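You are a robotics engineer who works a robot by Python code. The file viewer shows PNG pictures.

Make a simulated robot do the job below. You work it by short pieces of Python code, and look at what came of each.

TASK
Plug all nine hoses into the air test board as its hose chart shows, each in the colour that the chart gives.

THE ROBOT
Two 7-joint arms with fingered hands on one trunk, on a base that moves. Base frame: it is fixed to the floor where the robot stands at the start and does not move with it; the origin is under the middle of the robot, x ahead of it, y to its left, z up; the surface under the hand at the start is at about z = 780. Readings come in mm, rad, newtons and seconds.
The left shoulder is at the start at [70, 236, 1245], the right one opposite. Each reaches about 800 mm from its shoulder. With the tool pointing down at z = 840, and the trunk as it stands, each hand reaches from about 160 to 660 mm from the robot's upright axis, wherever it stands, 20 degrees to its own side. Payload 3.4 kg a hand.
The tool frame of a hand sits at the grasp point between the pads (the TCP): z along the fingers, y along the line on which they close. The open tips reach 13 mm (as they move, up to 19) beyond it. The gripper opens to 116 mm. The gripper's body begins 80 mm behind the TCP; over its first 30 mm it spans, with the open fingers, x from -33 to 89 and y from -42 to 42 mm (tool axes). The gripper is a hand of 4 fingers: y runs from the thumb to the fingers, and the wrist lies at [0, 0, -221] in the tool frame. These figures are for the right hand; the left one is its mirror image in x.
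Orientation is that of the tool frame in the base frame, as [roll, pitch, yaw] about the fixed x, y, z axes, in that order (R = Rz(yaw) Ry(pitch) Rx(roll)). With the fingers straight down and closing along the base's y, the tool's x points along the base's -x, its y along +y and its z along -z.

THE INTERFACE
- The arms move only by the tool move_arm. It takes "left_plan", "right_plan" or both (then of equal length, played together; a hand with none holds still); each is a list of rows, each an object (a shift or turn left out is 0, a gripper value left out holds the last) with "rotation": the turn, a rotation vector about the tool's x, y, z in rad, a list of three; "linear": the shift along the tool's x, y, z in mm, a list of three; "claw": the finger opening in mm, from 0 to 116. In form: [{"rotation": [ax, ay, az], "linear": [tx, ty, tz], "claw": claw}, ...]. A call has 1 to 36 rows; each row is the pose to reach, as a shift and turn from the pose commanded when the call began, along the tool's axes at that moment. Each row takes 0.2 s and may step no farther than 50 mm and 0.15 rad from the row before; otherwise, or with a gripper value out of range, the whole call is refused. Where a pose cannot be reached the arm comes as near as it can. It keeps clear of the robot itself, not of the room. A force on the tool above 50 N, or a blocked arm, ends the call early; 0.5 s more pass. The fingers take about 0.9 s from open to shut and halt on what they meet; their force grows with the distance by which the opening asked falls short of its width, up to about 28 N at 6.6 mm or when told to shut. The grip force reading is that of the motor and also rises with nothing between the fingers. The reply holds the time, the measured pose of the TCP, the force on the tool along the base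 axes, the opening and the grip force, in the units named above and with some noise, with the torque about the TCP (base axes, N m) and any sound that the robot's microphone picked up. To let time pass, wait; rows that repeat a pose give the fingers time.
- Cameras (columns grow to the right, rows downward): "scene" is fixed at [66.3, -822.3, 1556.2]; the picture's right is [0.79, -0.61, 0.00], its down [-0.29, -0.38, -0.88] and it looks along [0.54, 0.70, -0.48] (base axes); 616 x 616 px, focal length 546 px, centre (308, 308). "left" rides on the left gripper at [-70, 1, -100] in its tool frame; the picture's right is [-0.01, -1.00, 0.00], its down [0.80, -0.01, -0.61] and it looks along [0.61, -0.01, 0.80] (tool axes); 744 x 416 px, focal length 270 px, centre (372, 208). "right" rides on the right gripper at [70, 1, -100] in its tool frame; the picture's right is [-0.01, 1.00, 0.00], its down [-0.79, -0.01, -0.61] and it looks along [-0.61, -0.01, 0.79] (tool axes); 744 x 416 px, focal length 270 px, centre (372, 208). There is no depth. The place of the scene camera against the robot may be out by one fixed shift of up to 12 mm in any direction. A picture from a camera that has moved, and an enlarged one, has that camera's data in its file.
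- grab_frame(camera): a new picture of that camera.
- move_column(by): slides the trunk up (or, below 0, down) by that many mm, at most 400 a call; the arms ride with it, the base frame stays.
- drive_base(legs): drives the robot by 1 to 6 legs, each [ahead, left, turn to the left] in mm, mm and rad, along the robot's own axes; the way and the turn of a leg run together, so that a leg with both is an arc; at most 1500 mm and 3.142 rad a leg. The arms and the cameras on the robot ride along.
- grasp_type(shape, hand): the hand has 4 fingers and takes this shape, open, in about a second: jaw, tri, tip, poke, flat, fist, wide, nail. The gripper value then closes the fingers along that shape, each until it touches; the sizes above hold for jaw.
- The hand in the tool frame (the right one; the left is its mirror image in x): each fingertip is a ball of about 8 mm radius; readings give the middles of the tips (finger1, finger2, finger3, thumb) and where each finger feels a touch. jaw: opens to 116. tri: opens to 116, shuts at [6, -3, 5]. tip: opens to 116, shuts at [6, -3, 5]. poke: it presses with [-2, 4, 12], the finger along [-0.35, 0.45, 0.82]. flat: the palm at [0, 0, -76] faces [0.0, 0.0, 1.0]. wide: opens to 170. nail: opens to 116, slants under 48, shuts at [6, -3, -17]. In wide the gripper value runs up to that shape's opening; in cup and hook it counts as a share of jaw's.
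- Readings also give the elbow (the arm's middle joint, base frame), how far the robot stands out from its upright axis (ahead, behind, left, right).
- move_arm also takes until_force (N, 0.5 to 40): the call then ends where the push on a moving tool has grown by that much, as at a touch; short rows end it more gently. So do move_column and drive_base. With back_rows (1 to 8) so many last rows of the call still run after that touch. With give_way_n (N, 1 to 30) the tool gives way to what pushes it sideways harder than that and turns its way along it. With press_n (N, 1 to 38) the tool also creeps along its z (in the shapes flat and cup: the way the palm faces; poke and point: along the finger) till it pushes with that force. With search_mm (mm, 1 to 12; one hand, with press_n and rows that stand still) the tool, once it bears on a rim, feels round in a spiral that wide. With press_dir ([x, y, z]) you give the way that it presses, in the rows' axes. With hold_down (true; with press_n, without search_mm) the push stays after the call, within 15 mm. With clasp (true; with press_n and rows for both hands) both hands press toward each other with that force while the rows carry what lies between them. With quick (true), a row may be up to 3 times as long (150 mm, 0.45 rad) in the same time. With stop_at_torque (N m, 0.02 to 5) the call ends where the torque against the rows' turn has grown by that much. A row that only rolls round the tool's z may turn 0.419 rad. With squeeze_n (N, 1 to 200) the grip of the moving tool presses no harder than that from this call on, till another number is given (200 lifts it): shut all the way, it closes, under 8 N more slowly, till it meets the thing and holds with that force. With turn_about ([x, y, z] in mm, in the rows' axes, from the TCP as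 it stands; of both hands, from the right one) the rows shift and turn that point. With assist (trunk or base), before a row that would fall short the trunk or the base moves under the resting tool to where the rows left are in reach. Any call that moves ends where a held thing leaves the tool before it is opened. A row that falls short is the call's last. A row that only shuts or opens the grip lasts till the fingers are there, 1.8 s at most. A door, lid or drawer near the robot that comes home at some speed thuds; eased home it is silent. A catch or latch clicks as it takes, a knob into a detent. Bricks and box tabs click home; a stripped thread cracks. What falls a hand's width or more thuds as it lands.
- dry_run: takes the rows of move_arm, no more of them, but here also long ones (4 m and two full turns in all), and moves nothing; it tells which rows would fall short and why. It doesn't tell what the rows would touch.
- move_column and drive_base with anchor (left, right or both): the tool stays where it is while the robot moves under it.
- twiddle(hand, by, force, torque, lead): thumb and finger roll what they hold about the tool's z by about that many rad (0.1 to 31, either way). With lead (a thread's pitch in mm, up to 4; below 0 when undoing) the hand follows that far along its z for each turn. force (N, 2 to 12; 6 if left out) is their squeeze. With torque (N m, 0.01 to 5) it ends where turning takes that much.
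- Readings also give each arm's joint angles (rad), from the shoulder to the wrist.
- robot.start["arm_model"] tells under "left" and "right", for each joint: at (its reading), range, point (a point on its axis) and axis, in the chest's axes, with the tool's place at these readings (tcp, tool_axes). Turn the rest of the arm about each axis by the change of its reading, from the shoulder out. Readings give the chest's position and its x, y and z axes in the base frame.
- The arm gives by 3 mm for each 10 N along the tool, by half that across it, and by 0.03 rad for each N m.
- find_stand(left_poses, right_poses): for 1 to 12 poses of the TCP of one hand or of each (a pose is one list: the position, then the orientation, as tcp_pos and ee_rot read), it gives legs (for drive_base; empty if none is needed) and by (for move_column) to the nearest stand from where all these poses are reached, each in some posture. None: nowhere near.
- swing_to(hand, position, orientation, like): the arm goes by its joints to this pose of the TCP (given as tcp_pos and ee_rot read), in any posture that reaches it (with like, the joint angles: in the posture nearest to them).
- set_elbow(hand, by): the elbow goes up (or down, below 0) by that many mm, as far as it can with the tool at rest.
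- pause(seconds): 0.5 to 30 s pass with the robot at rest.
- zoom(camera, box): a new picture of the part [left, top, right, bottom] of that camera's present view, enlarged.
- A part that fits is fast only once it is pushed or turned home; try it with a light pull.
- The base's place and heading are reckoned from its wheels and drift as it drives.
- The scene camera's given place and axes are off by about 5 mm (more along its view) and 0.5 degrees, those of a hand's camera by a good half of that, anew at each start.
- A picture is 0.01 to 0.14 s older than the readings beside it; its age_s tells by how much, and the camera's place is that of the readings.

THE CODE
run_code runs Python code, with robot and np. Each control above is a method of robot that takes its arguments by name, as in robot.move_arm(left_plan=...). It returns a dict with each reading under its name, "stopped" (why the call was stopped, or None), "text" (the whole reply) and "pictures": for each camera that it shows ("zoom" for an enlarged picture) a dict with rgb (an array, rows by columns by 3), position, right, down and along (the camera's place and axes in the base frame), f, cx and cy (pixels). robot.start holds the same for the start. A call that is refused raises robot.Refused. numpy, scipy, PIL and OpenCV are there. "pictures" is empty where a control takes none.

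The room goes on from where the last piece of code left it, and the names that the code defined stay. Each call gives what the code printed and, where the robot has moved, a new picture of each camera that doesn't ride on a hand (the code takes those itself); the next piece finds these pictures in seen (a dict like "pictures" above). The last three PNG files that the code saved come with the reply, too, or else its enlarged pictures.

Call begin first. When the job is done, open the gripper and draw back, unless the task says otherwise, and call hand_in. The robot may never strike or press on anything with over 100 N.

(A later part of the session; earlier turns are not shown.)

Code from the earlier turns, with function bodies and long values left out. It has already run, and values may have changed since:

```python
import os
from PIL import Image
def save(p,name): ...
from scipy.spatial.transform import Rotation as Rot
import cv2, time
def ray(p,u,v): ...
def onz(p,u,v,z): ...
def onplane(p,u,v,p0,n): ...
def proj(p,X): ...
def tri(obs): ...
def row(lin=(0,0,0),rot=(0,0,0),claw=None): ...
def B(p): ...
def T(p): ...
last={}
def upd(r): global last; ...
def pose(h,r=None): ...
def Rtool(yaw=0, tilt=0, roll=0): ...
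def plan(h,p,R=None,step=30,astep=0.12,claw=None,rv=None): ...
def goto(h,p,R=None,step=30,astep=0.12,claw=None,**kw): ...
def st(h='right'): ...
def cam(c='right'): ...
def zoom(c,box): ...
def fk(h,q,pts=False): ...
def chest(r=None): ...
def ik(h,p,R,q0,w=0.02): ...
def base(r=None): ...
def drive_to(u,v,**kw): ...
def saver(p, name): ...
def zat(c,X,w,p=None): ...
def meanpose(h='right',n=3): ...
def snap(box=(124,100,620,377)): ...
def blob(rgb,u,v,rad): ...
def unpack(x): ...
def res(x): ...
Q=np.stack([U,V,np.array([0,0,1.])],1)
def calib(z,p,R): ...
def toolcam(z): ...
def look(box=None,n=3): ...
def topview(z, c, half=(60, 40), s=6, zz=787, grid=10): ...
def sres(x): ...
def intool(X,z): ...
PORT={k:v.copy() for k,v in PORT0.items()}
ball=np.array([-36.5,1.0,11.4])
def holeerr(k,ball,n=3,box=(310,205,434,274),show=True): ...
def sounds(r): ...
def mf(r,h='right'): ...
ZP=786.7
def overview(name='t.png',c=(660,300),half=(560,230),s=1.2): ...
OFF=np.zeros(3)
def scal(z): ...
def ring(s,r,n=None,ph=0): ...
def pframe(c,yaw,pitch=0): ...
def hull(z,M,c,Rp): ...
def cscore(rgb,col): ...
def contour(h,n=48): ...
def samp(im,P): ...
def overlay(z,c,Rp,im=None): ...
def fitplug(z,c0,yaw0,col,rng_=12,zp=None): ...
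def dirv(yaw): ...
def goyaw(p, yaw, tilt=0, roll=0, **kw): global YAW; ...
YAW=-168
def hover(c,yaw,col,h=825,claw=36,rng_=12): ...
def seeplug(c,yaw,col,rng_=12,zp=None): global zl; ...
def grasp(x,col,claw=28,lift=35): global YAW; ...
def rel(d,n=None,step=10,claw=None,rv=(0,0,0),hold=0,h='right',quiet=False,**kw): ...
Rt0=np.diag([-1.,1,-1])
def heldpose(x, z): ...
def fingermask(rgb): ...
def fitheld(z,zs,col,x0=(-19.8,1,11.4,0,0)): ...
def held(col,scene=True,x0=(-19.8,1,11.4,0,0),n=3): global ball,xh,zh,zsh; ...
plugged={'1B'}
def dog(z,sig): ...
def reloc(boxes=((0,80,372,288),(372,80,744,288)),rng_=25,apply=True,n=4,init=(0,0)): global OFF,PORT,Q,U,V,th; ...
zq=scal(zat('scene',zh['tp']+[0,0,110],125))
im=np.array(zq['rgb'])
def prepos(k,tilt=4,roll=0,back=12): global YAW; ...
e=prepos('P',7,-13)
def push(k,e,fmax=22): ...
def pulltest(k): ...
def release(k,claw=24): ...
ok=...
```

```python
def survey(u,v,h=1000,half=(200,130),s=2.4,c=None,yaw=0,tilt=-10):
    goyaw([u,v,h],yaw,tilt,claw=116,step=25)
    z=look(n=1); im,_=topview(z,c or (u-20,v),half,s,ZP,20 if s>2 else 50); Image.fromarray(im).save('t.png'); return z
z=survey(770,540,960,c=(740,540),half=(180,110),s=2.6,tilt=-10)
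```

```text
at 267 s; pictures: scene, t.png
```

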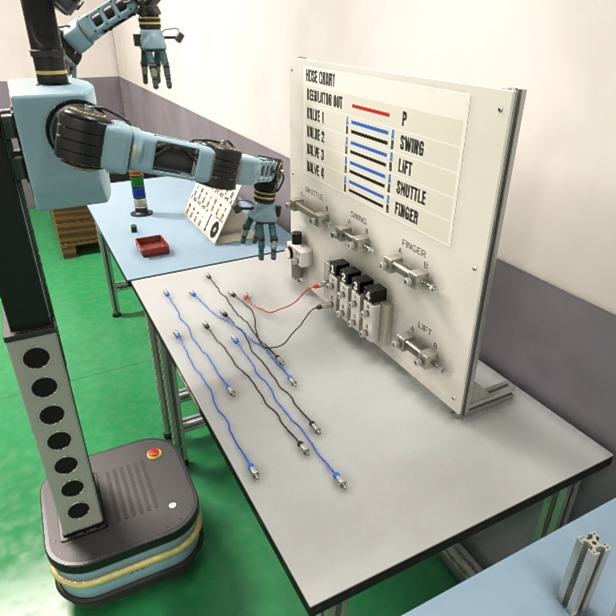

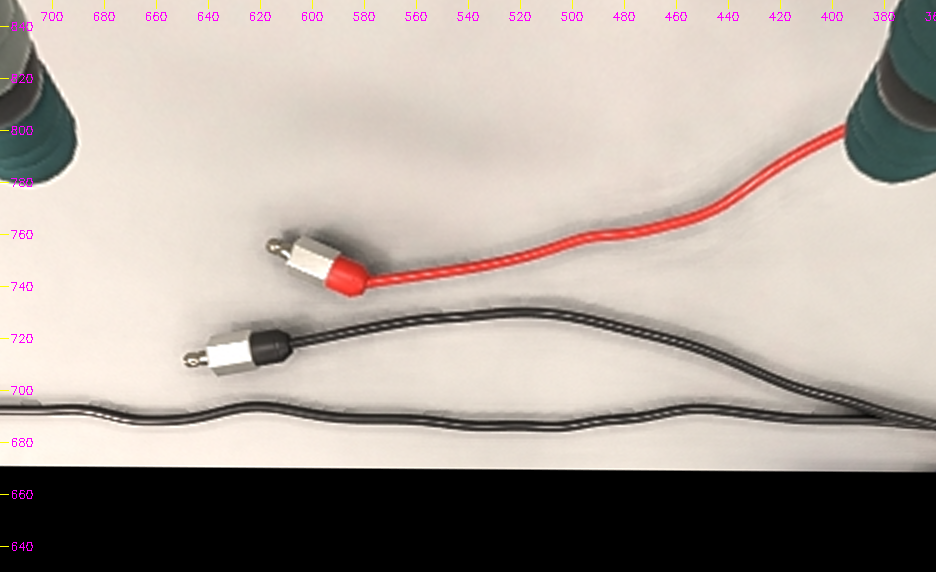

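```python
GP=np.array([-19.5,0.8,7.3])
def gpose(x,tilt,dz):
    R=Rtool(x[2],tilt); return np.r_[x[:2],ZP+OFF[2]+dz]-T(R@GP)
def hover(c,yaw,col,h=32,claw=32,rng_=10,tilt=0):
    x=np.r_[c[:2],yaw]; p=gpose(x,tilt,h); p0=T(pose('right')[0])
    if np.linalg.norm(p0[:2]-p[:2])>30: goyaw(np.r_[p[:2],max(p[2]+60,min(p0[2],900))],yaw,tilt,claw=claw)
    goyaw(p,yaw,tilt,claw=claw,step=15)
    return seeplug(c,yaw,col,rng_)
def grasp(x,col,claw=26,lift=35,tilt=0,back=0,hmax=2.8):
    global YAW
    goyaw(gpose(x,tilt,12)-back*dirv(x[2]),x[2],tilt,claw=claw,step=10)
    x=seeplug(x,x[2],col,4)
    err=gpose(x,tilt,12)-back*dirv(x[2])-T(zl['tp']); err[2]=0
    dyaw=(x[2]-Rot.from_matrix(Q.T@zl['tR']@Rt0).as_euler('xyz',degrees=True)[2]+180)%360-180
    print('corr',err,round(dyaw,1)); 
    if np.linalg.norm(err)>5 or abs(dyaw)>10: print('too far off'); return False
    rel(err+[0,0,-2],n=2,rv=(0,0,np.radians(dyaw)),claw=22); YAW+=dyaw
    r=rel([0,0,-15],step=1.5,until_force=3,quiet=True); dz=pose('right')[0][2]-gpose(x,tilt,0)[2]; print('touch dz',round(dz,1),r.get('right_touch'))
    if dz>hmax: print('stopped high'); return False
    r=upd(robot.move_arm(right_plan=[row(claw=0),row(claw=0)],squeeze_n=10))
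    for i in range(4): r=upd(robot.pause(seconds=0.7))
    print(r['right_fingertips'][1:3],r.get('right_touch'),mf(r),r['right_gripper_force'])
    if lift:
        r=rel([0,0,lift],step=5,hold=2); print(r['right_fingertips'][1:3],r.get('right_touch'),mf(r),r['right_gripper_force'])
    return True
def place(c,yaw,tilt=0,h=25,step=12):
    x=np.r_[c[:2],yaw]; goyaw(gpose(x,tilt,h),yaw,tilt,step=step,astep=0.1); goyaw(gpose(x,tilt,12),yaw,tilt,step=6)
    r=rel([0,0,-14],step=1.5,until_force=2.5,quiet=True)
    rel([0,0,0],n=1,claw=26,hold=3); rel([0,0,25],step=6)
x=hover((750,600),68,'red',tilt=-10)
ok=grasp(x,'red',tilt=-10,lift=20)
if ok:
    place((795,590),80,tilt=-10)
    x=hover((795,590),80,'red')
```

```text
plug [748.68 598.    67.04] score 1.29
plug [749.37 598.32  67.13] score 1.3
corr [ 0.56 -2.5   0.  ] -1.0
touch dz 91.4 None
stopped high
at 276 s; pictures: scene, r.png
```

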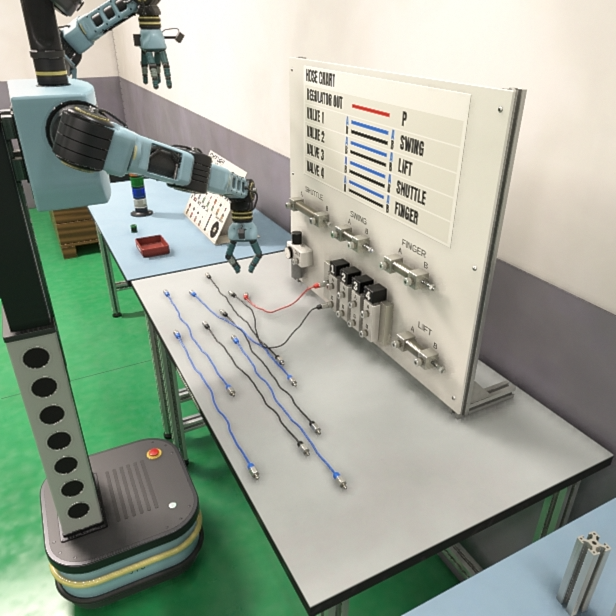

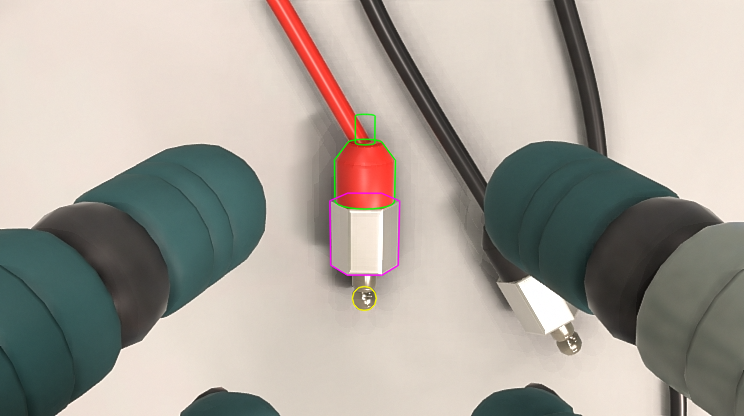

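```python
st(); print(last['chest position']); print(last['text'][-400:])
print(robot.dry_run(right_plan=plan('right',B(gpose(x,-10,0)),Rtool(x[2],-10)))['text'])
```

```text
right UVz [742.8  581.09 889.  ] rpy [ 0.38 10.26 67.18] F [0.07 0.21 0.  ] gap 23.1 gf 0.1 q [ 1.13 -0.36 -1.82  0.47  1.41 -1.35 -1.83] elb [ 560.68  414.54 1230.3 ]
[352.2, 489.2, 1337.6]
w 5 (row 5: the arm would meet the robot's body; short by 5.0 mm and 0.0 rad)
right joints allow a turn about the tool's z of: [0.0, -1.047]
trunk travel left (down, up): [-847.0, 93.0]
robot x, y, heading: [350.1, 487.9, -0.162]
stands out: [538.0, 263.0, 560.0, 302.0]
chest position: [352.2, 489.2, 1337.6]
chest axes: [[0.9872, -0.1593, -0.0024], [0.1593, 0.9872, -0.0018], [0.0027, 0.0014, 1.0]]
right hand would fall short: row 1, 2, 3, 4 (row 1: the arm would meet the robot's body; short by 23.0 mm and 0.0 rad; the last pose is in reach with the trunk moved by -200.0 mm; with assist the robot looks for a place from which the rows are in reach)
right fingertips at the last pose, as now bent (base frame): [[794.0, 460.0, 796.0], [813.0, 492.0, 790.0], [845.0, 472.0, 789.0], [826.0, 440.0, 796.0]]
at 276 s; pictures: scene
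```

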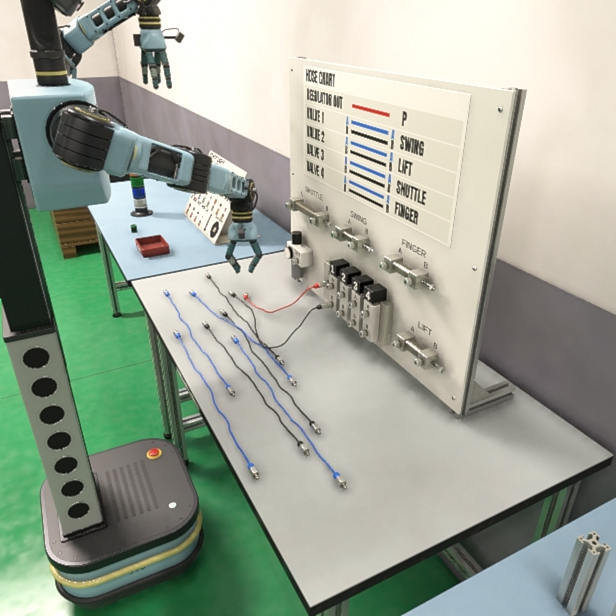

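```python
class Short(Exception): pass
def chk(r):
    if 'short by' in r['text']:
        raise Short([l for l in r['text'].split('\n') if 'short by' in l])
    if r.get('heard'): print('HEARD',r['heard'])
def goto(h,p,R=None,step=30,astep=0.12,claw=None,**kw):
    for it in range(4):
        rows=plan(h,p,R,step,astep,claw)
        if len(rows)<=36 and 'short' in robot.dry_run(**{h+'_plan':rows})['text']:
            raise Short(robot.dry_run(**{h+'_plan':rows})['text'])
        r=upd(robot.move_arm(**{h+'_plan':rows[:36]},**kw)); chk(r)
        if r['stopped']: print('STOP',r['stopped']); break
        if len(rows)<=36: break
    return r
def rel(d,n=None,step=10,claw=None,rv=(0,0,0),hold=0,h='right',quiet=False,**kw):
    p0,R0=pose(h); lin=R0.T@B(d); rv=R0.T@B(rv)
    n=n or int(max(1,np.ceil(np.linalg.norm(lin)/step),np.ceil(np.linalg.norm(rv)/0.1)))
    rows=[row(lin*(i+1)/n,rv*(i+1)/n,claw) for i in range(n)]; rows+= [rows[-1]]*hold
    r=upd(robot.move_arm(**{h+'_plan':rows},**kw)); chk(r)
    if r['stopped'] and not quiet: print('STOP:',r['stopped'])
    return r
r=rel([0,0,110],step=20); st()
r=upd(robot.move_column(by=-110)); st()
r=upd(robot.move_column(by=-90,anchor='right')); st(); print(r['chest position'])
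print(robot.dry_run(right_plan=plan('right',B(gpose(x,-10,0)),Rtool(x[2],-10)))['text'])
```

```text
right UVz [743.39 580.47 998.7 ] rpy [ 0.21 10.2  67.07] F [-0.71 -0.    1.2 ] gap 23.1 gf 0.2 q [ 1.37 -0.15 -1.72  0.96  1.47 -1.54 -1.62] elb [ 597.97  358.87 1284.7 ]
right UVz [743.44 580.17 890.3 ] rpy [ 0.21 10.2  67.18] F [ 0.44 -0.24 -0.8 ] gap 23.1 gf 0.1 q [ 1.38 -0.15 -1.73  0.96  1.48 -1.53 -1.62] elb [ 600.78  356.95 1174.8 ]
right UVz [743.71 580.41 890.7 ] rpy [ 0.09 10.2  67.07] F [-0.7  -0.71  0.  ] gap 23.1 gf 0.1 q [ 1.54 -0.1  -1.62  1.07  1.56 -1.68 -1.58] elb [ 606.89  347.04 1128.6 ]
[350.9, 487.8, 1137.8]
every row is in reach
right fingertips at the last pose, as now bent (base frame): [[792.0, 461.0, 796.0], [811.0, 493.0, 790.0], [844.0, 473.0, 789.0], [824.0, 441.0, 796.0]]
at 282 s; pictures: scene
```

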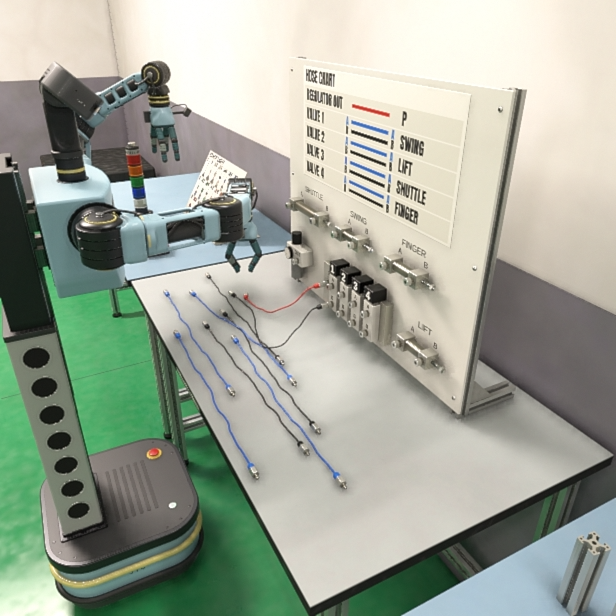

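```python
x=hover(x[:2],x[2],'red',tilt=-10)
ok=grasp(x,'red',tilt=-10,lift=20)
if ok:
    place((785,575),75,tilt=-10)
    x=hover((785,575),75,'red')
```

```text
plug [748.96 598.25  67.13] score 1.27
plug [749.83 597.68  66.79] score 1.25
corr [ 0.02 -0.41  0.  ] -0.3
touch dz 0.2 [None, None, [-22.8, -20.8, 14.1], None]
[[-18.8, 13.8, 4.2], [-19.1, -11.6, 4.4]] [None, [-18.3, 9.0, 7.6], [-19.1, -6.1, 8.3], None] [ 0.62 -0.35  1.68] 4.9
[[-19.1, 7.2, 2.4], [-18.5, -3.5, 1.9]] None [-0.1  -0.22  0.16] 9.6
plug [795.27 587.38  54.86] score 0.02
at 307 s; pictures: scene, r.png
```

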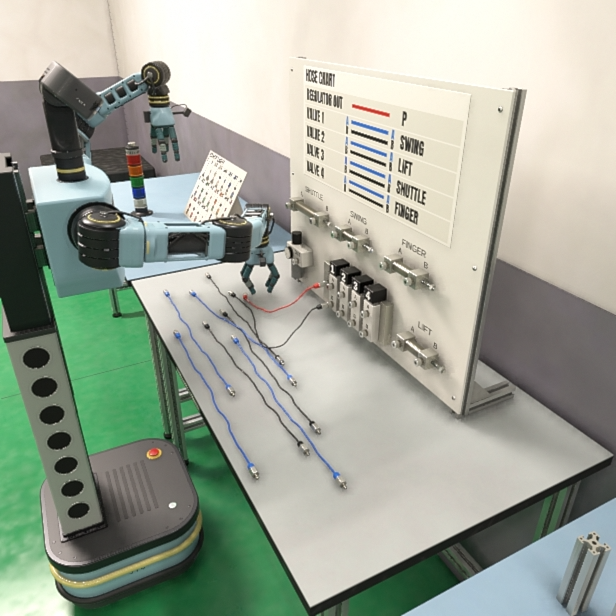

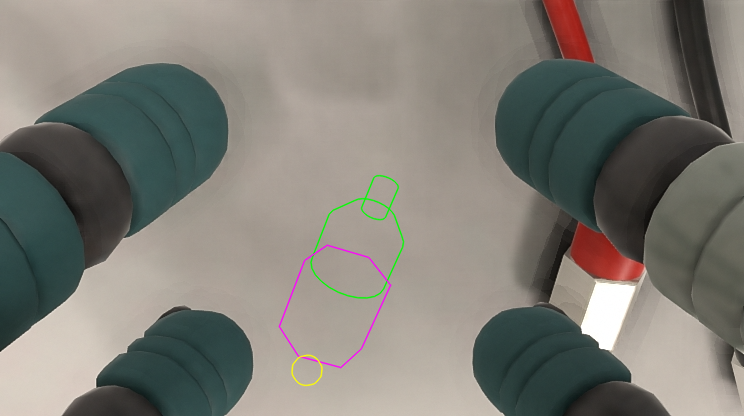

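```python
z=survey(770,560,900,c=(750,580),half=(110,70),s=4,tilt=-10)
```

```text
at 310 s; pictures: scene, t.png
```

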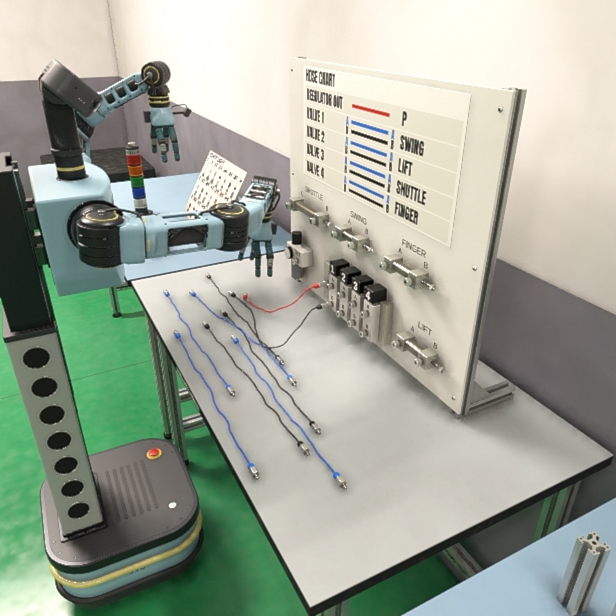

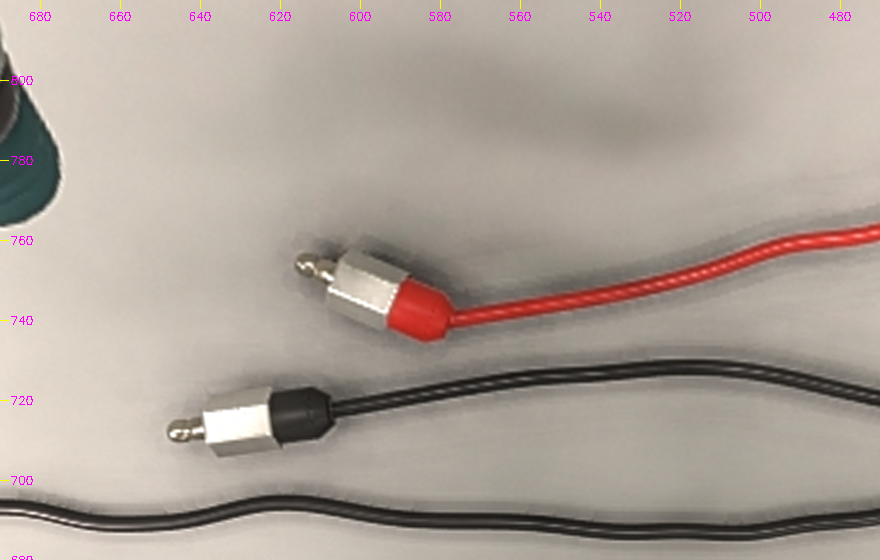

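```python
def grasp(x,col,claw=26,lift=35,tilt=0,back=0,hmax=2.8,extra=1.2,sq=10):
    global YAW
    goyaw(gpose(x,tilt,12)-back*dirv(x[2]),x[2],tilt,claw=claw,step=10)
    x=seeplug(x,x[2],col,4)
    err=gpose(x,tilt,12)-back*dirv(x[2])-T(zl['tp']); err[2]=0
    dyaw=(x[2]-Rot.from_matrix(Q.T@zl['tR']@Rt0).as_euler('xyz',degrees=True)[2]+180)%360-180
    print('corr',err,round(dyaw,1)); 
    if np.linalg.norm(err)>5 or abs(dyaw)>10: print('too far off'); return False
    rel(err+[0,0,-2],n=2,rv=(0,0,np.radians(dyaw)),claw=22); YAW+=dyaw
    r=rel([0,0,-15],step=1.5,until_force=3,quiet=True); dz=pose('right')[0][2]-gpose(x,tilt,0)[2]; print('touch dz',round(dz,1),r.get('right_touch'))
    if dz>hmax: print('stopped high'); return False
    if extra: r=rel([0,0,-extra],n=1,hold=2); print('press',mf(r))
    r=upd(robot.move_arm(right_plan=[row(claw=0),row(claw=0)],squeeze_n=sq))
    for i in range(4): r=upd(robot.pause(seconds=0.7))
    print(r['right_fingertips'][1:3],r.get('right_touch'),mf(r),r['right_gripper_force'])
    if lift:
        r=rel([0,0,lift],step=5,hold=2); print(r['right_fingertips'][1:3],r.get('right_touch'),mf(r),r['right_gripper_force'])
        t=r.get('right_touch'); return bool(t and t[1] and t[2])
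    return True
x=hover((749,598),67,'red',tilt=-7)
ok=grasp(x,'red',tilt=-7,lift=20,extra=1.8); print(ok)
held('red')
```

```text
plug [746.75 599.18  67.38] score 1.27
plug [745.66 598.35  67.12] score 1.35
corr [-0.05 -0.66  0.  ] -0.2
touch dz -0.5 None
press [-0.39 -0.03  3.16]
[[-19.1, 13.1, 4.0], [-19.2, -12.8, 4.5]] [None, [-18.5, 9.4, 7.6], [-19.2, -6.8, 7.4], None] [0.49 0.07 3.24] 5.4
[[-19.4, 6.0, 2.5], [-20.0, -4.7, 1.9]] None [-0.32 -0.01  0.29] 9.7
False
held [-19.17   0.24  11.51   2.47  -0.97] ball [-35.85   0.95  11.8 ] score 0.21
at 329 s; pictures: scene, r.png, h.png
```

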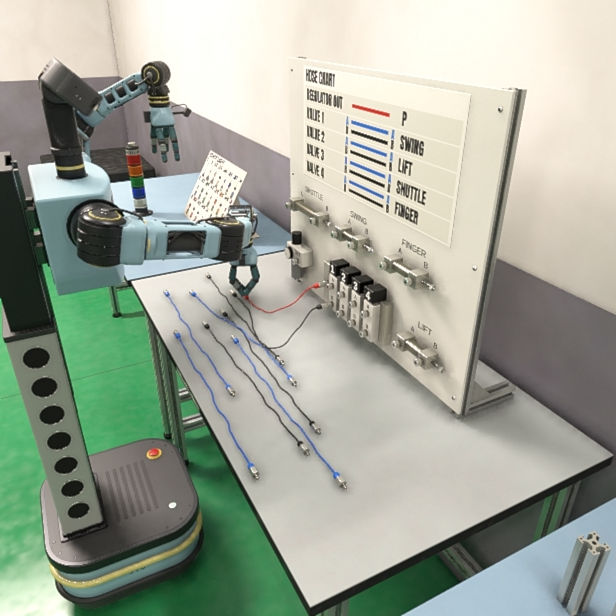

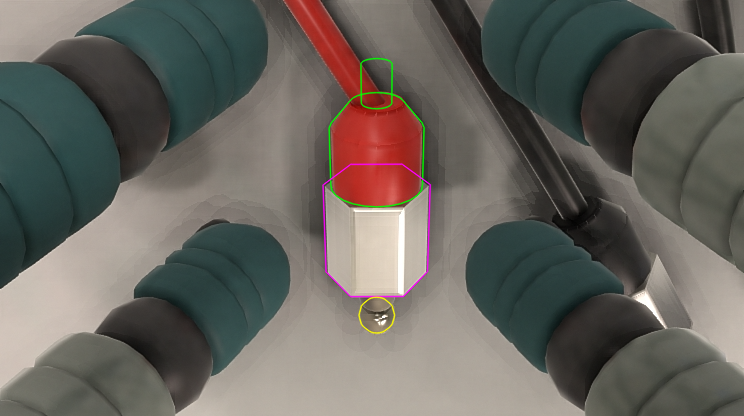

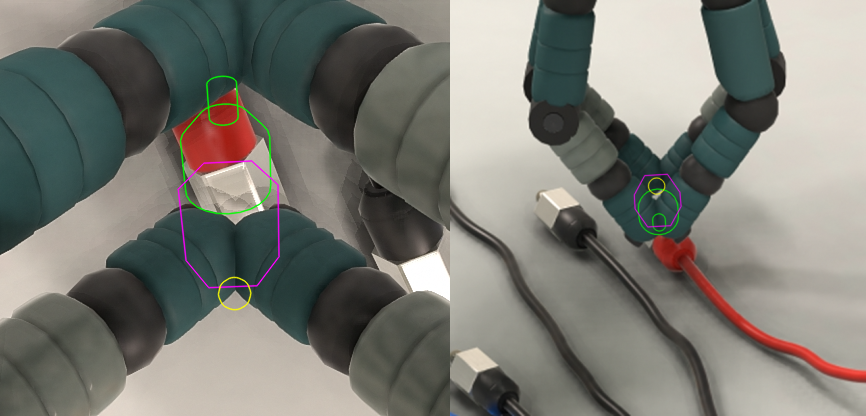

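```python
rel([0,0,10],claw=30,hold=2)
x=hover((743,599),88,'red',tilt=-7)
ok=grasp(x,'red',tilt=-7,lift=0,extra=0,sq=4)
def both(name='h.png',w=45):
    z=look([248,140,496,279],n=1); zs=scal(zat('scene',z['tp']+z['tR']@[-15,0,5],w))
    im=np.concatenate([z['rgb'][:,150:600],cv2.resize(zs['rgb'],(416,416),interpolation=cv2.INTER_AREA)],1)
    if name: Image.fromarray(im).save(name)
    return im
both()
if ok:
    r=rel([0,0,0.7],n=1); r=rel([40,-15,0],step=3,until_force=6); print(r.get('right_touch'),mf(r))
    rel([0,0,0],n=1,claw=26,hold=3); rel([0,0,25],step=6)
    x=hover(x[:2]+[40,-15],x[2],'red')
```

```text
plug [747.39 597.14  87.81] score 1.39
plug [746.67 596.74  87.51] score 1.4
corr [ 0.82 -1.66  0.  ] 0.1
touch dz 1.2 None
[[-19.3, 13.2, 5.5], [-18.8, -14.2, 4.8]] [None, [-18.8, 8.0, 8.8], [-19.0, -8.4, 8.3], None] [-1.09 -0.23  2.15] 4.4
[None, [-19.4, 6.2, 4.1], [-19.4, -5.7, 5.4], None] [-1.37  0.4   2.9 ]
plug [789.   583.73  79.47] score 1.47
at 352 s; pictures: scene, h.png, r.png
```

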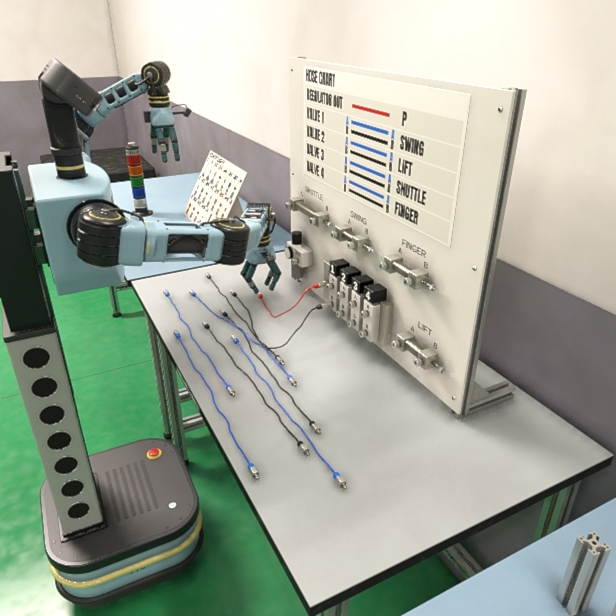

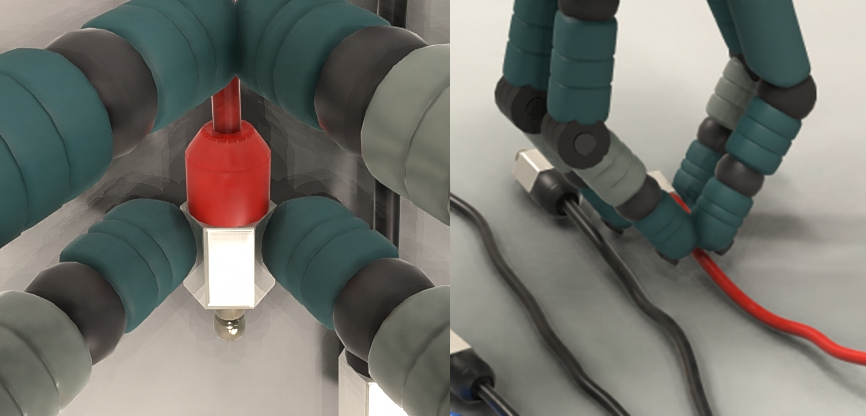

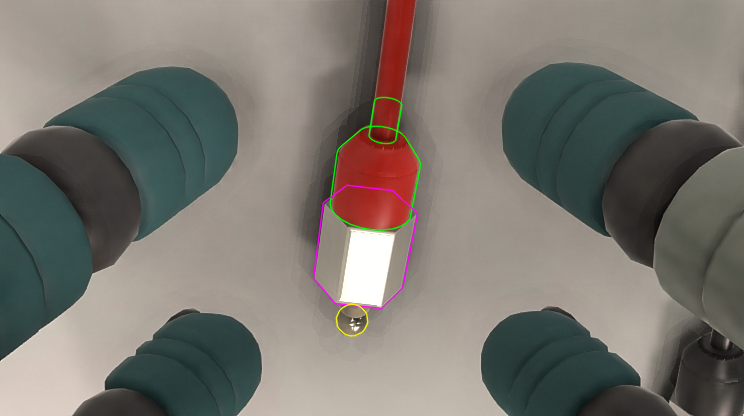

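```python
ok=grasp(x,'red',lift=0,extra=0)
ims=[both(None)]
for i in range(6):
    r=rel([0,0,1.5],n=1,hold=2); print(round(pose('right')[0][2],1),r['right_fingertips'],r.get('right_touch'),mf(r)[2].round(1),r['right_gripper_force'])
r=rel([0,0,20],step=5,hold=2); print(r['right_fingertips'][1:3],r.get('right_touch'))
ims.append(both(None)); Image.fromarray(np.concatenate(ims,0)).save('h.png'); os.remove('r.png')
```

```text
plug [787.91 583.08  79.3 ] score 1.46
corr [-0.41  0.11  0.  ] -0.6
touch dz -0.0 None
[[-18.6, 8.4, 3.0], [-19.3, -8.7, 3.0]] [[20.5, 8.6, 13.6], [-18.4, 5.8, 4.4], [-19.3, -4.2, 4.0], [21.0, -4.9, 11.9]] [ 0.21 -0.03  2.84] 4.6
796.2 [[18.2, 8.4, 6.3], [-18.6, 8.4, 3.0], [-19.3, -8.7, 3.0], [18.7, -6.7, 5.4]] [None, [-17.7, 6.3, 4.7], [-19.0, -5.2, 5.2], None] 1.2 5.0
795.9 [[18.2, 8.4, 6.3], [-18.6, 8.4, 3.0], [-19.3, -8.7, 3.0], [18.7, -6.7, 5.4]] [None, [-18.3, 7.2, 4.9], [-18.5, -4.9, 5.4], None] 0.4 4.4
797.5 [[18.2, 8.4, 6.3], [-19.1, 8.2, 2.7], [-18.6, -6.6, 2.4], [18.7, -6.7, 5.4]] [None, [-19.2, 6.7, 7.7], [-22.3, -5.9, 9.2], None] -0.1 10.2
799.4 [[18.2, 8.4, 6.3], [-19.1, 8.2, 2.7], [-19.5, -6.0, 3.1], [18.7, -6.7, 5.4]] [None, [-18.2, 6.7, 8.7], [-22.4, -4.7, 8.8], None] -0.2 10.6
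802.2 [[18.2, 8.4, 6.3], [-19.1, 8.2, 2.7], [-19.5, -6.0, 3.1], [18.7, -6.7, 5.4]] [None, [-18.0, 6.7, 8.0], [-22.2, -5.7, 8.7], None] -0.0 10.0
803.9 [[18.2, 8.4, 6.3], [-19.1, 8.2, 2.7], [-19.5, -6.0, 3.1], [18.7, -6.7, 5.4]] [None, [-18.7, 6.9, 7.7], [-21.8, -4.5, 9.1], None] -0.4 9.2
[[-19.1, 8.2, 2.7], [-19.5, -6.0, 3.1]] [None, [-18.7, 6.5, 7.8], [-21.9, -5.7, 8.6], None]
at 369 s; pictures: scene, h.png
```

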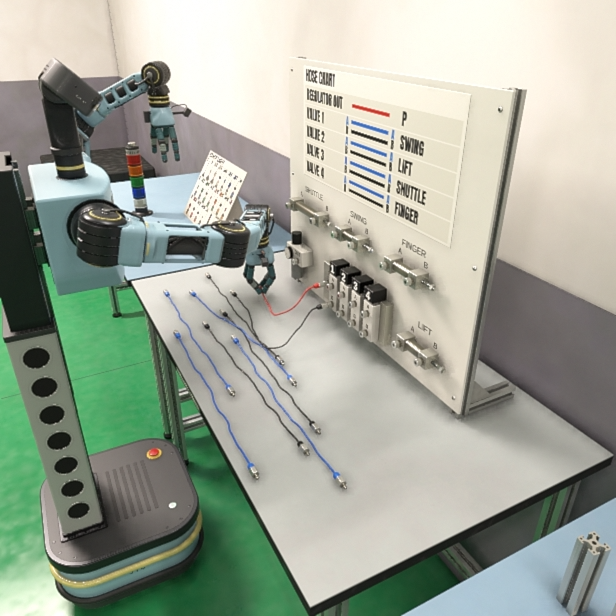

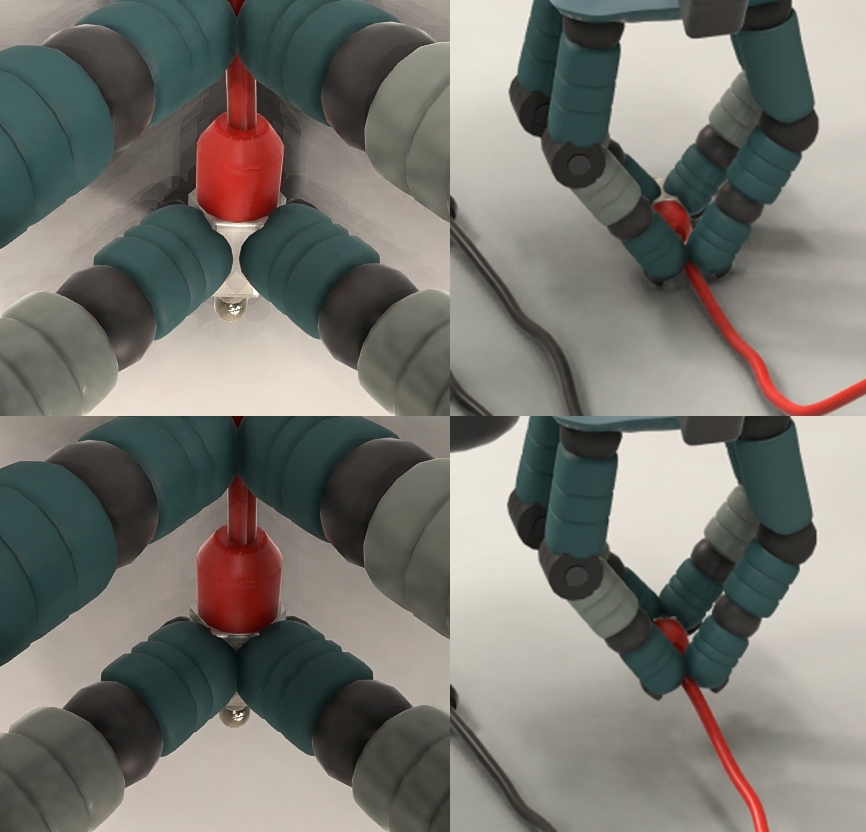

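```python
r=goyaw([775,540,890],40,step=12,astep=0.1)
r=goyaw([795,526,912],0,step=12,astep=0.1); print(r['right_fingertips'][1:3],r.get('right_touch'))
held('red')
e=prepos('OUT',4,0); st()
```

```text
[[-19.1, 8.2, 2.7], [-19.5, -6.0, 3.1]] [None, [-17.9, 7.8, 7.7], [-20.8, -4.6, 9.1], None]
held [-20.02   1.14  11.05  -2.53  -0.43] ball [-36.71   0.41  11.18] score 1.5
hole seen-model [ 0.    1.85 -1.44] r mm 3.17 hole-ball [11.29  0.86  0.14]
right UVz [827.52 525.21 907.1 ] rpy [ 0.09 -3.95  2.2 ] F [-0.45 -0.37 -1.3 ] gap 0.0 gf 10.2 q [ 1.45  0.11 -1.41  1.11  1.33 -1.6  -0.65] elb [ 610.88  286.88 1113.8 ]
at 379 s; pictures: scene, h.png, r.png
```

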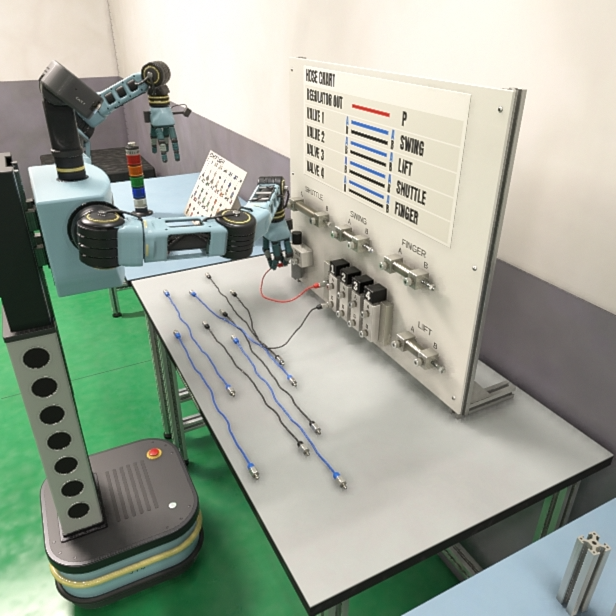

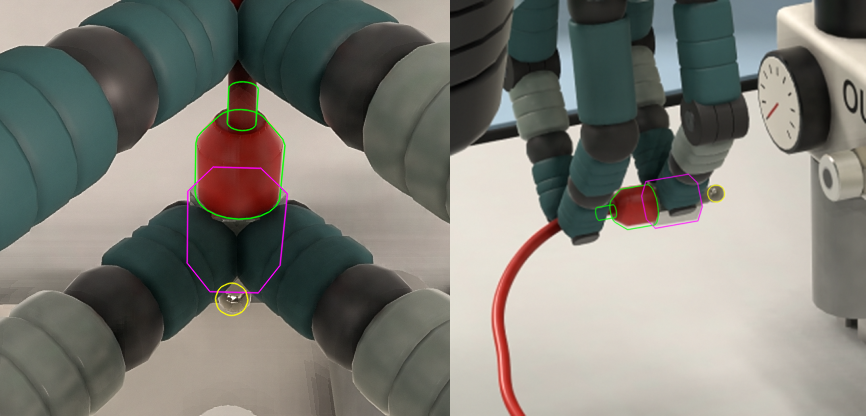

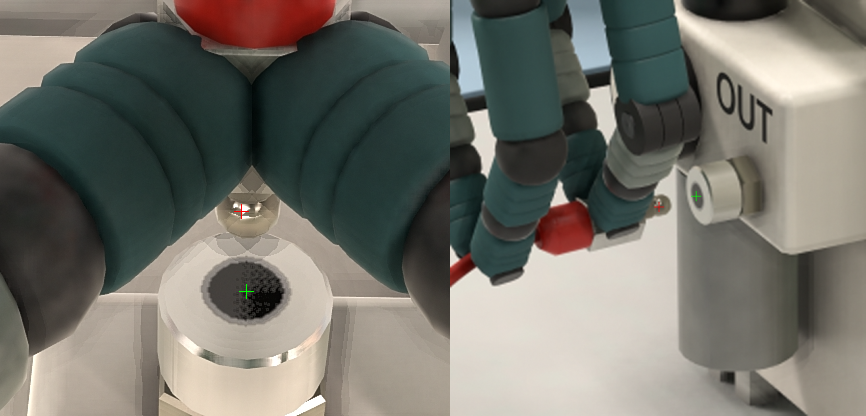

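```python
def finish(k,e):
    ok=push(k,e); print('snapped',ok)
    if ok:
        ok=pulltest(k); print('holds',ok)
        if ok: release(k)
    return ok
finish('OUT',np.array([11.3,0.6,0.2]))
```

```text
cmd -4.5 b [-4.5 -0.5 -1.6] F [-0.1 -0.4 -0.5] tq [ 0.01 -0.01  0.02]
  cmd -3.0 b [-3.  -0.9 -0.8] F [ 0.5 -0.3 -0.2] tq [ 0.04 -0.04  0.  ]
  cmd -1.5 b [-1.7 -1.8  0.7] F [-0.   0.2 -0.7] tq [0.01 0.01 0.  ]
  cmd 0.0 b [ 0.7 -0.4 -0.8] F [-2.1 -0.  -1. ] tq [-0.01  0.09  0.  ]
  cmd 1.5 b [ 0.4 -0.4 -0.9] F [-3.3  0.3 -1.1] tq [0.02 0.1  0.03]
  cmd 3.0 b [ 1.4  0.9 -0.2] F [-4.7 -0.3 -0.8] tq [ 0.01  0.05 -0.02]
  cmd 4.5 b [ 3.2  0.7 -0.4] F [-5.5 -0.5  0.6] tq [ 0.01  0.03 -0.04]
  cmd 6.0 b [ 4.4  1.3 -0.6] F [-6.9 -1.2  0.4] tq [ 0.02  0.03 -0.04]
  cmd 7.5 b [ 4.9  0.7 -0.7] F [-8.6 -1.3  0.9] tq [-0.02  0.04 -0.05]
  cmd 9.0 b [5.7 0.7 1.2] F [-10.3  -1.1   1. ] tq [-0.01 -0.03 -0.03]
  cmd 10.5 b [6.2 1.1 0.1] F [-12.3  -0.2   0.7] tq [0.01 0.09 0.01]
HEARD snap
  cmd 12.0 b [10.1  0.7  0.6] F [-10.7   0.8   2.2] tq [0.05 0.04 0.05]
snapped True
pull b [7.4 0.  0. ] F [5.8 2.2 0.2]
holds True
at 404 s; pictures: scene, r.png
```

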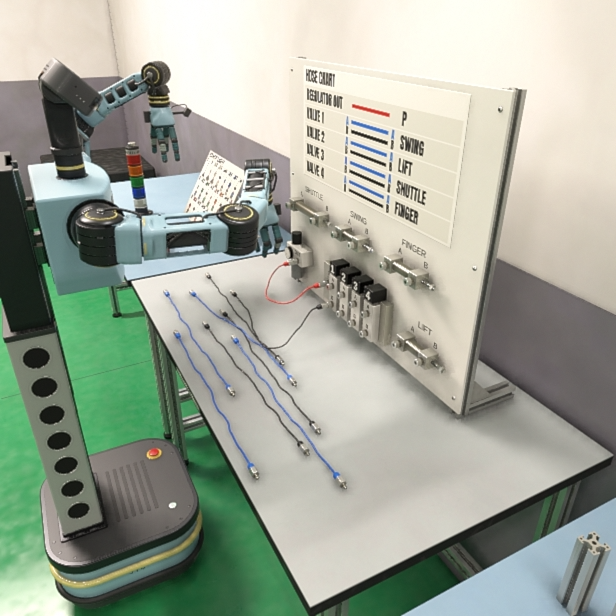

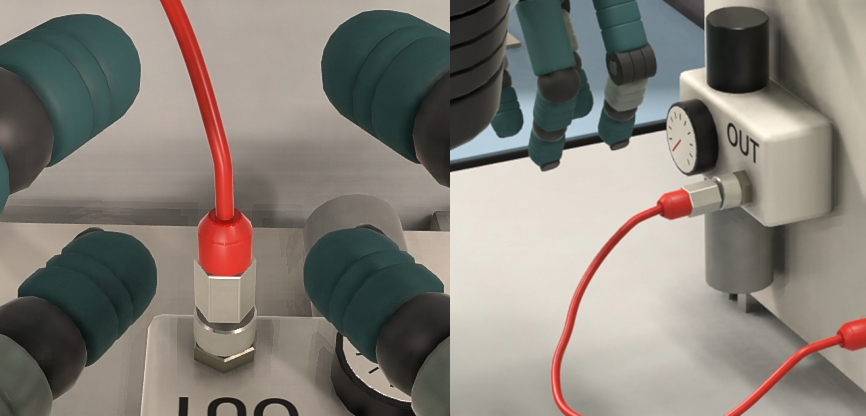

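```python
r=upd(robot.move_column(by=100)); 
def fullmap(spots=((590,470),(590,150)),h=1080,c=(650,330),half=(540,210),s=1.35):
    acc=None
    for (u,v) in spots:
        goyaw([u,v,h],0,-18,claw=116,step=30); z=look(n=1)
        z=dict(z); rgb=np.array(z['rgb']); m=np.zeros(rgb.shape[:2],np.uint8)
        cv2.fillPoly(m,[np.array([(0,416),(0,370),(120,370),(120,215),(185,128),(245,128),(268,205),(285,360),(460,360),(485,200),(508,125),(570,125),(645,205),(645,370),(744,370),(744,416)])],1)
        im,raw=topview(z,c,half,s,ZP,50); z['rgb']=np.dstack([(1-m)*255]*3).astype(np.uint8); _,w=topview(z,c,half,s,ZP,0)
        jj=np.arange(raw.shape[1]); wv=1/(50+np.abs(c[1]+half[0]-jj/s-v))[None,:]*(w[...,0]>250)
        if acc is None: acc=raw.copy(); bw=wv
        else: acc[wv>bw]=raw[wv>bw]; bw=np.maximum(bw,wv)
    for u in np.arange(np.ceil((c[0]-half[1])/50)*50,c[0]+half[1],50):
        y=int((c[0]+half[1]-u)*s); cv2.line(acc,(0,y),(8,y),(255,255,0),1); cv2.putText(acc,str(int(u)),(10,y+4),0,0.4,(255,0,255),1)
    for v in np.arange(np.ceil((c[1]-half[0])/50)*50,c[1]+half[0],50):
        x=int((c[1]+half[0]-v)*s); cv2.line(acc,(x,0),(x,8),(255,255,0),1); cv2.putText(acc,str(int(v)),(x-12,20),0,0.4,(255,0,255),1)
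    Image.fromarray(acc).save('t.png')
    global px2uv
    px2uv=lambda x,y:np.array([c[0]+half[1]-y/s,c[1]+half[0]-x/s])
fullmap(((640,520),(640,330),(640,150)),h=1060); st()
```

```text
right UVz [ 637.58  149.9  1061.1 ] rpy [ 0.15 17.93 -0.1 ] F [0. 0. 0.] gap 114.9 gf 0.1 q [ 1.44  1.35 -1.34  1.85  1.73 -1.94 -1.04] elb [ 427.53   35.14 1238.9 ]
at 413 s; pictures: scene, t.png
```

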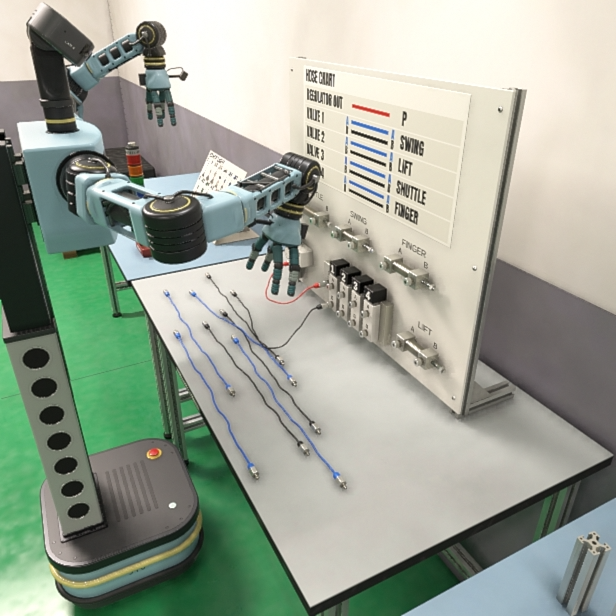

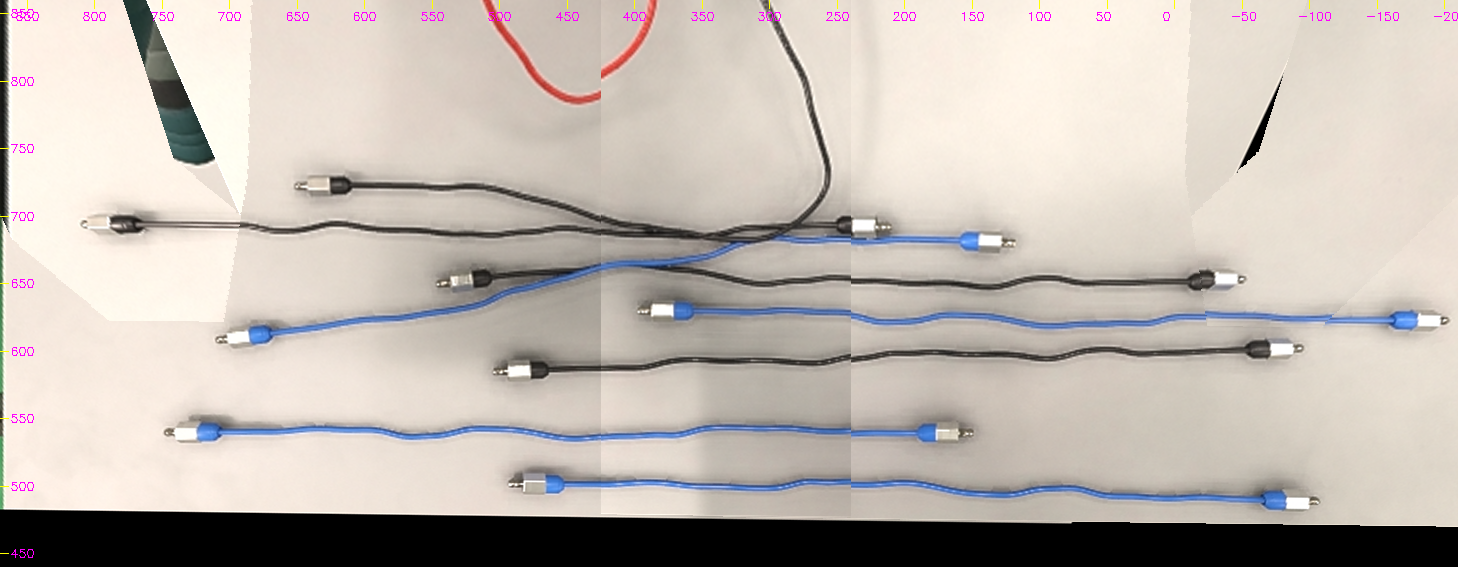

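```python
print(base()); goyaw([680,330,1000],0,15,claw=116)
def recenter(u,v):
    # u, v: place of the base in the board's own frame
    drive_to(u+OFF[0],v+OFF[1])
recenter(268,385)
goyaw(np.array([710,180,960])+OFF,0,15,claw=116); reloc(boxes=((186,110,558,318),),rng_=22); st(); print(base()[0]-OFF[:2])
```

```text
(array([275.43, 533.62]), -0.162)
base (array([272.49, 380.37]), -0.144) None
reloc ['2A', '2B', '3A', '3B', '4A', '4B'] shift [-0.08  2.68 -0.62] yaw 0.2 res mm [0.1 0.  0.  0.  0.  0. ]
OFF [11.46 -1.37 -0.27] th -8.157341505995579
right UVz [721.79 179.13 959.6 ] rpy [  0.15 -15.13   0.16] F [-0.09  0.59  0.  ] gap 114.9 gf 0.0 q [ 1.25  1.06 -1.49  2.16  1.09 -1.37 -0.44] elb [ 498.46  -81.9  1203.1 ]
[262.38 380.77]
at 421 s; pictures: scene, rl.png
```

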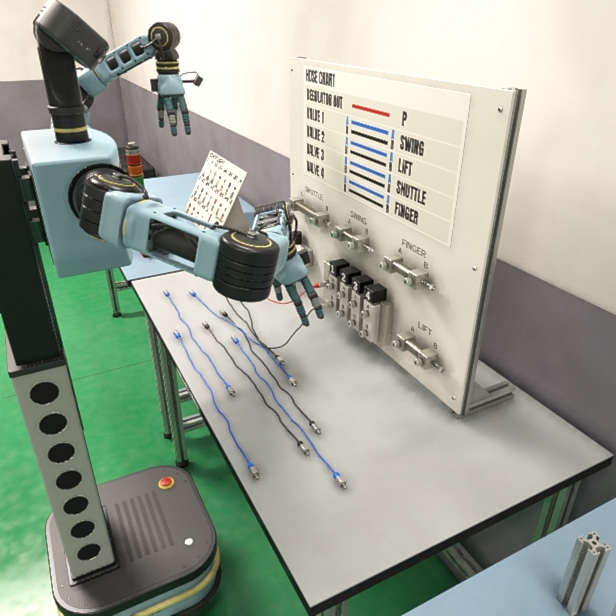

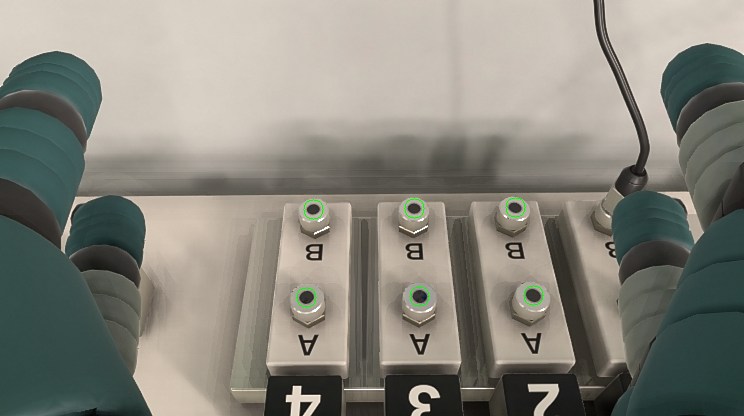

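```python
def pick(c,yaw,col,rng_=10,lift=30,**kw):
    x=hover(c,yaw,col,rng_=rng_)
    if seescore<0.9: print('poor fit'); return False
    return grasp(x,col,extra=0,lift=lift,**kw)
def seeplug(c,yaw,col,rng_=12,zp=None):
    global zl,seescore,xl
    p,R=pose('right'); u,v=proj(calib(dict(f=270.2,cx=372,cy=208),p,R),B([c[0],c[1],ZP]))
    z=look((u-110,v-70,u+110,v+53),n=2)
    x,s,im=fitplug(z,c,yaw,col,rng_,zp); Image.fromarray(im[:,100:644]).resize((408,312),Image.LANCZOS).save('r.png'); print('plug',x,'score',round(s,2)); 
    zl=z; seescore=s; xl=x
    return x
ok=pick((587,485),90,'black'); print(ok); st()
if ok: held('black')
```

```text
plug [584.64 481.98  91.86] score 0.78
poor fit
False
right UVz [586.11 464.57 827.8 ] rpy [-0.09  0.   90.07] F [-0.03 -0.51  0.1 ] gap 31.4 gf 0.1 q [ 1.15  0.01 -1.83  1.6   1.12 -1.34 -1.45] elb [ 598.06  169.07 1129.6 ]
at 427 s; pictures: scene, r.png
```

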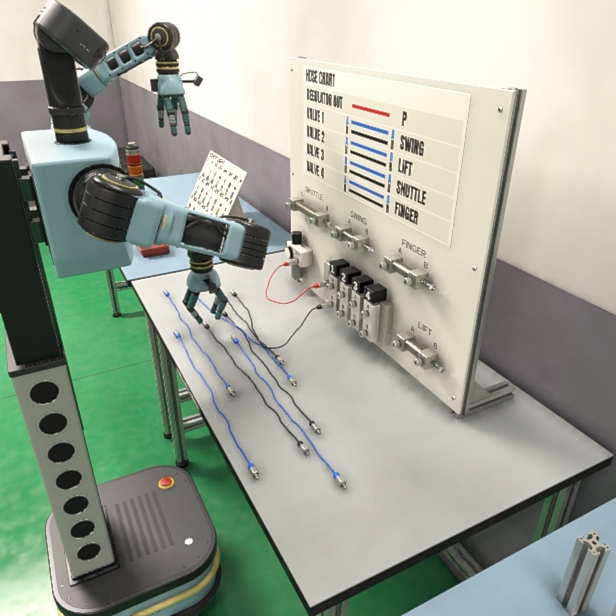

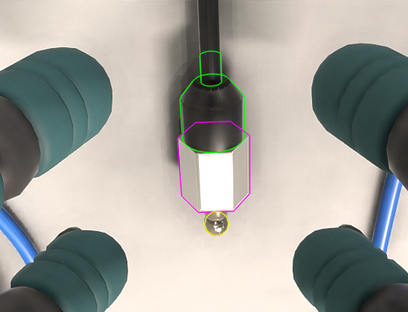

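```python
def pick(c,yaw,col,rng_=10,lift=30,**kw):
    x=hover(c,yaw,col,rng_=rng_)
    if seescore<(0.6 if col=='black' else 0.9): print('poor fit'); return False
    return grasp(x,col,extra=0,lift=lift,**kw)
ok=grasp(xl,'black',extra=0,lift=30); print(ok)
if ok: held('black')
```

```text
plug [593.92 481.02  58.36] score 0.49
corr [-2.1  0.5  0. ] -33.5
too far off
False
at 429 s; pictures: scene, r.png
```

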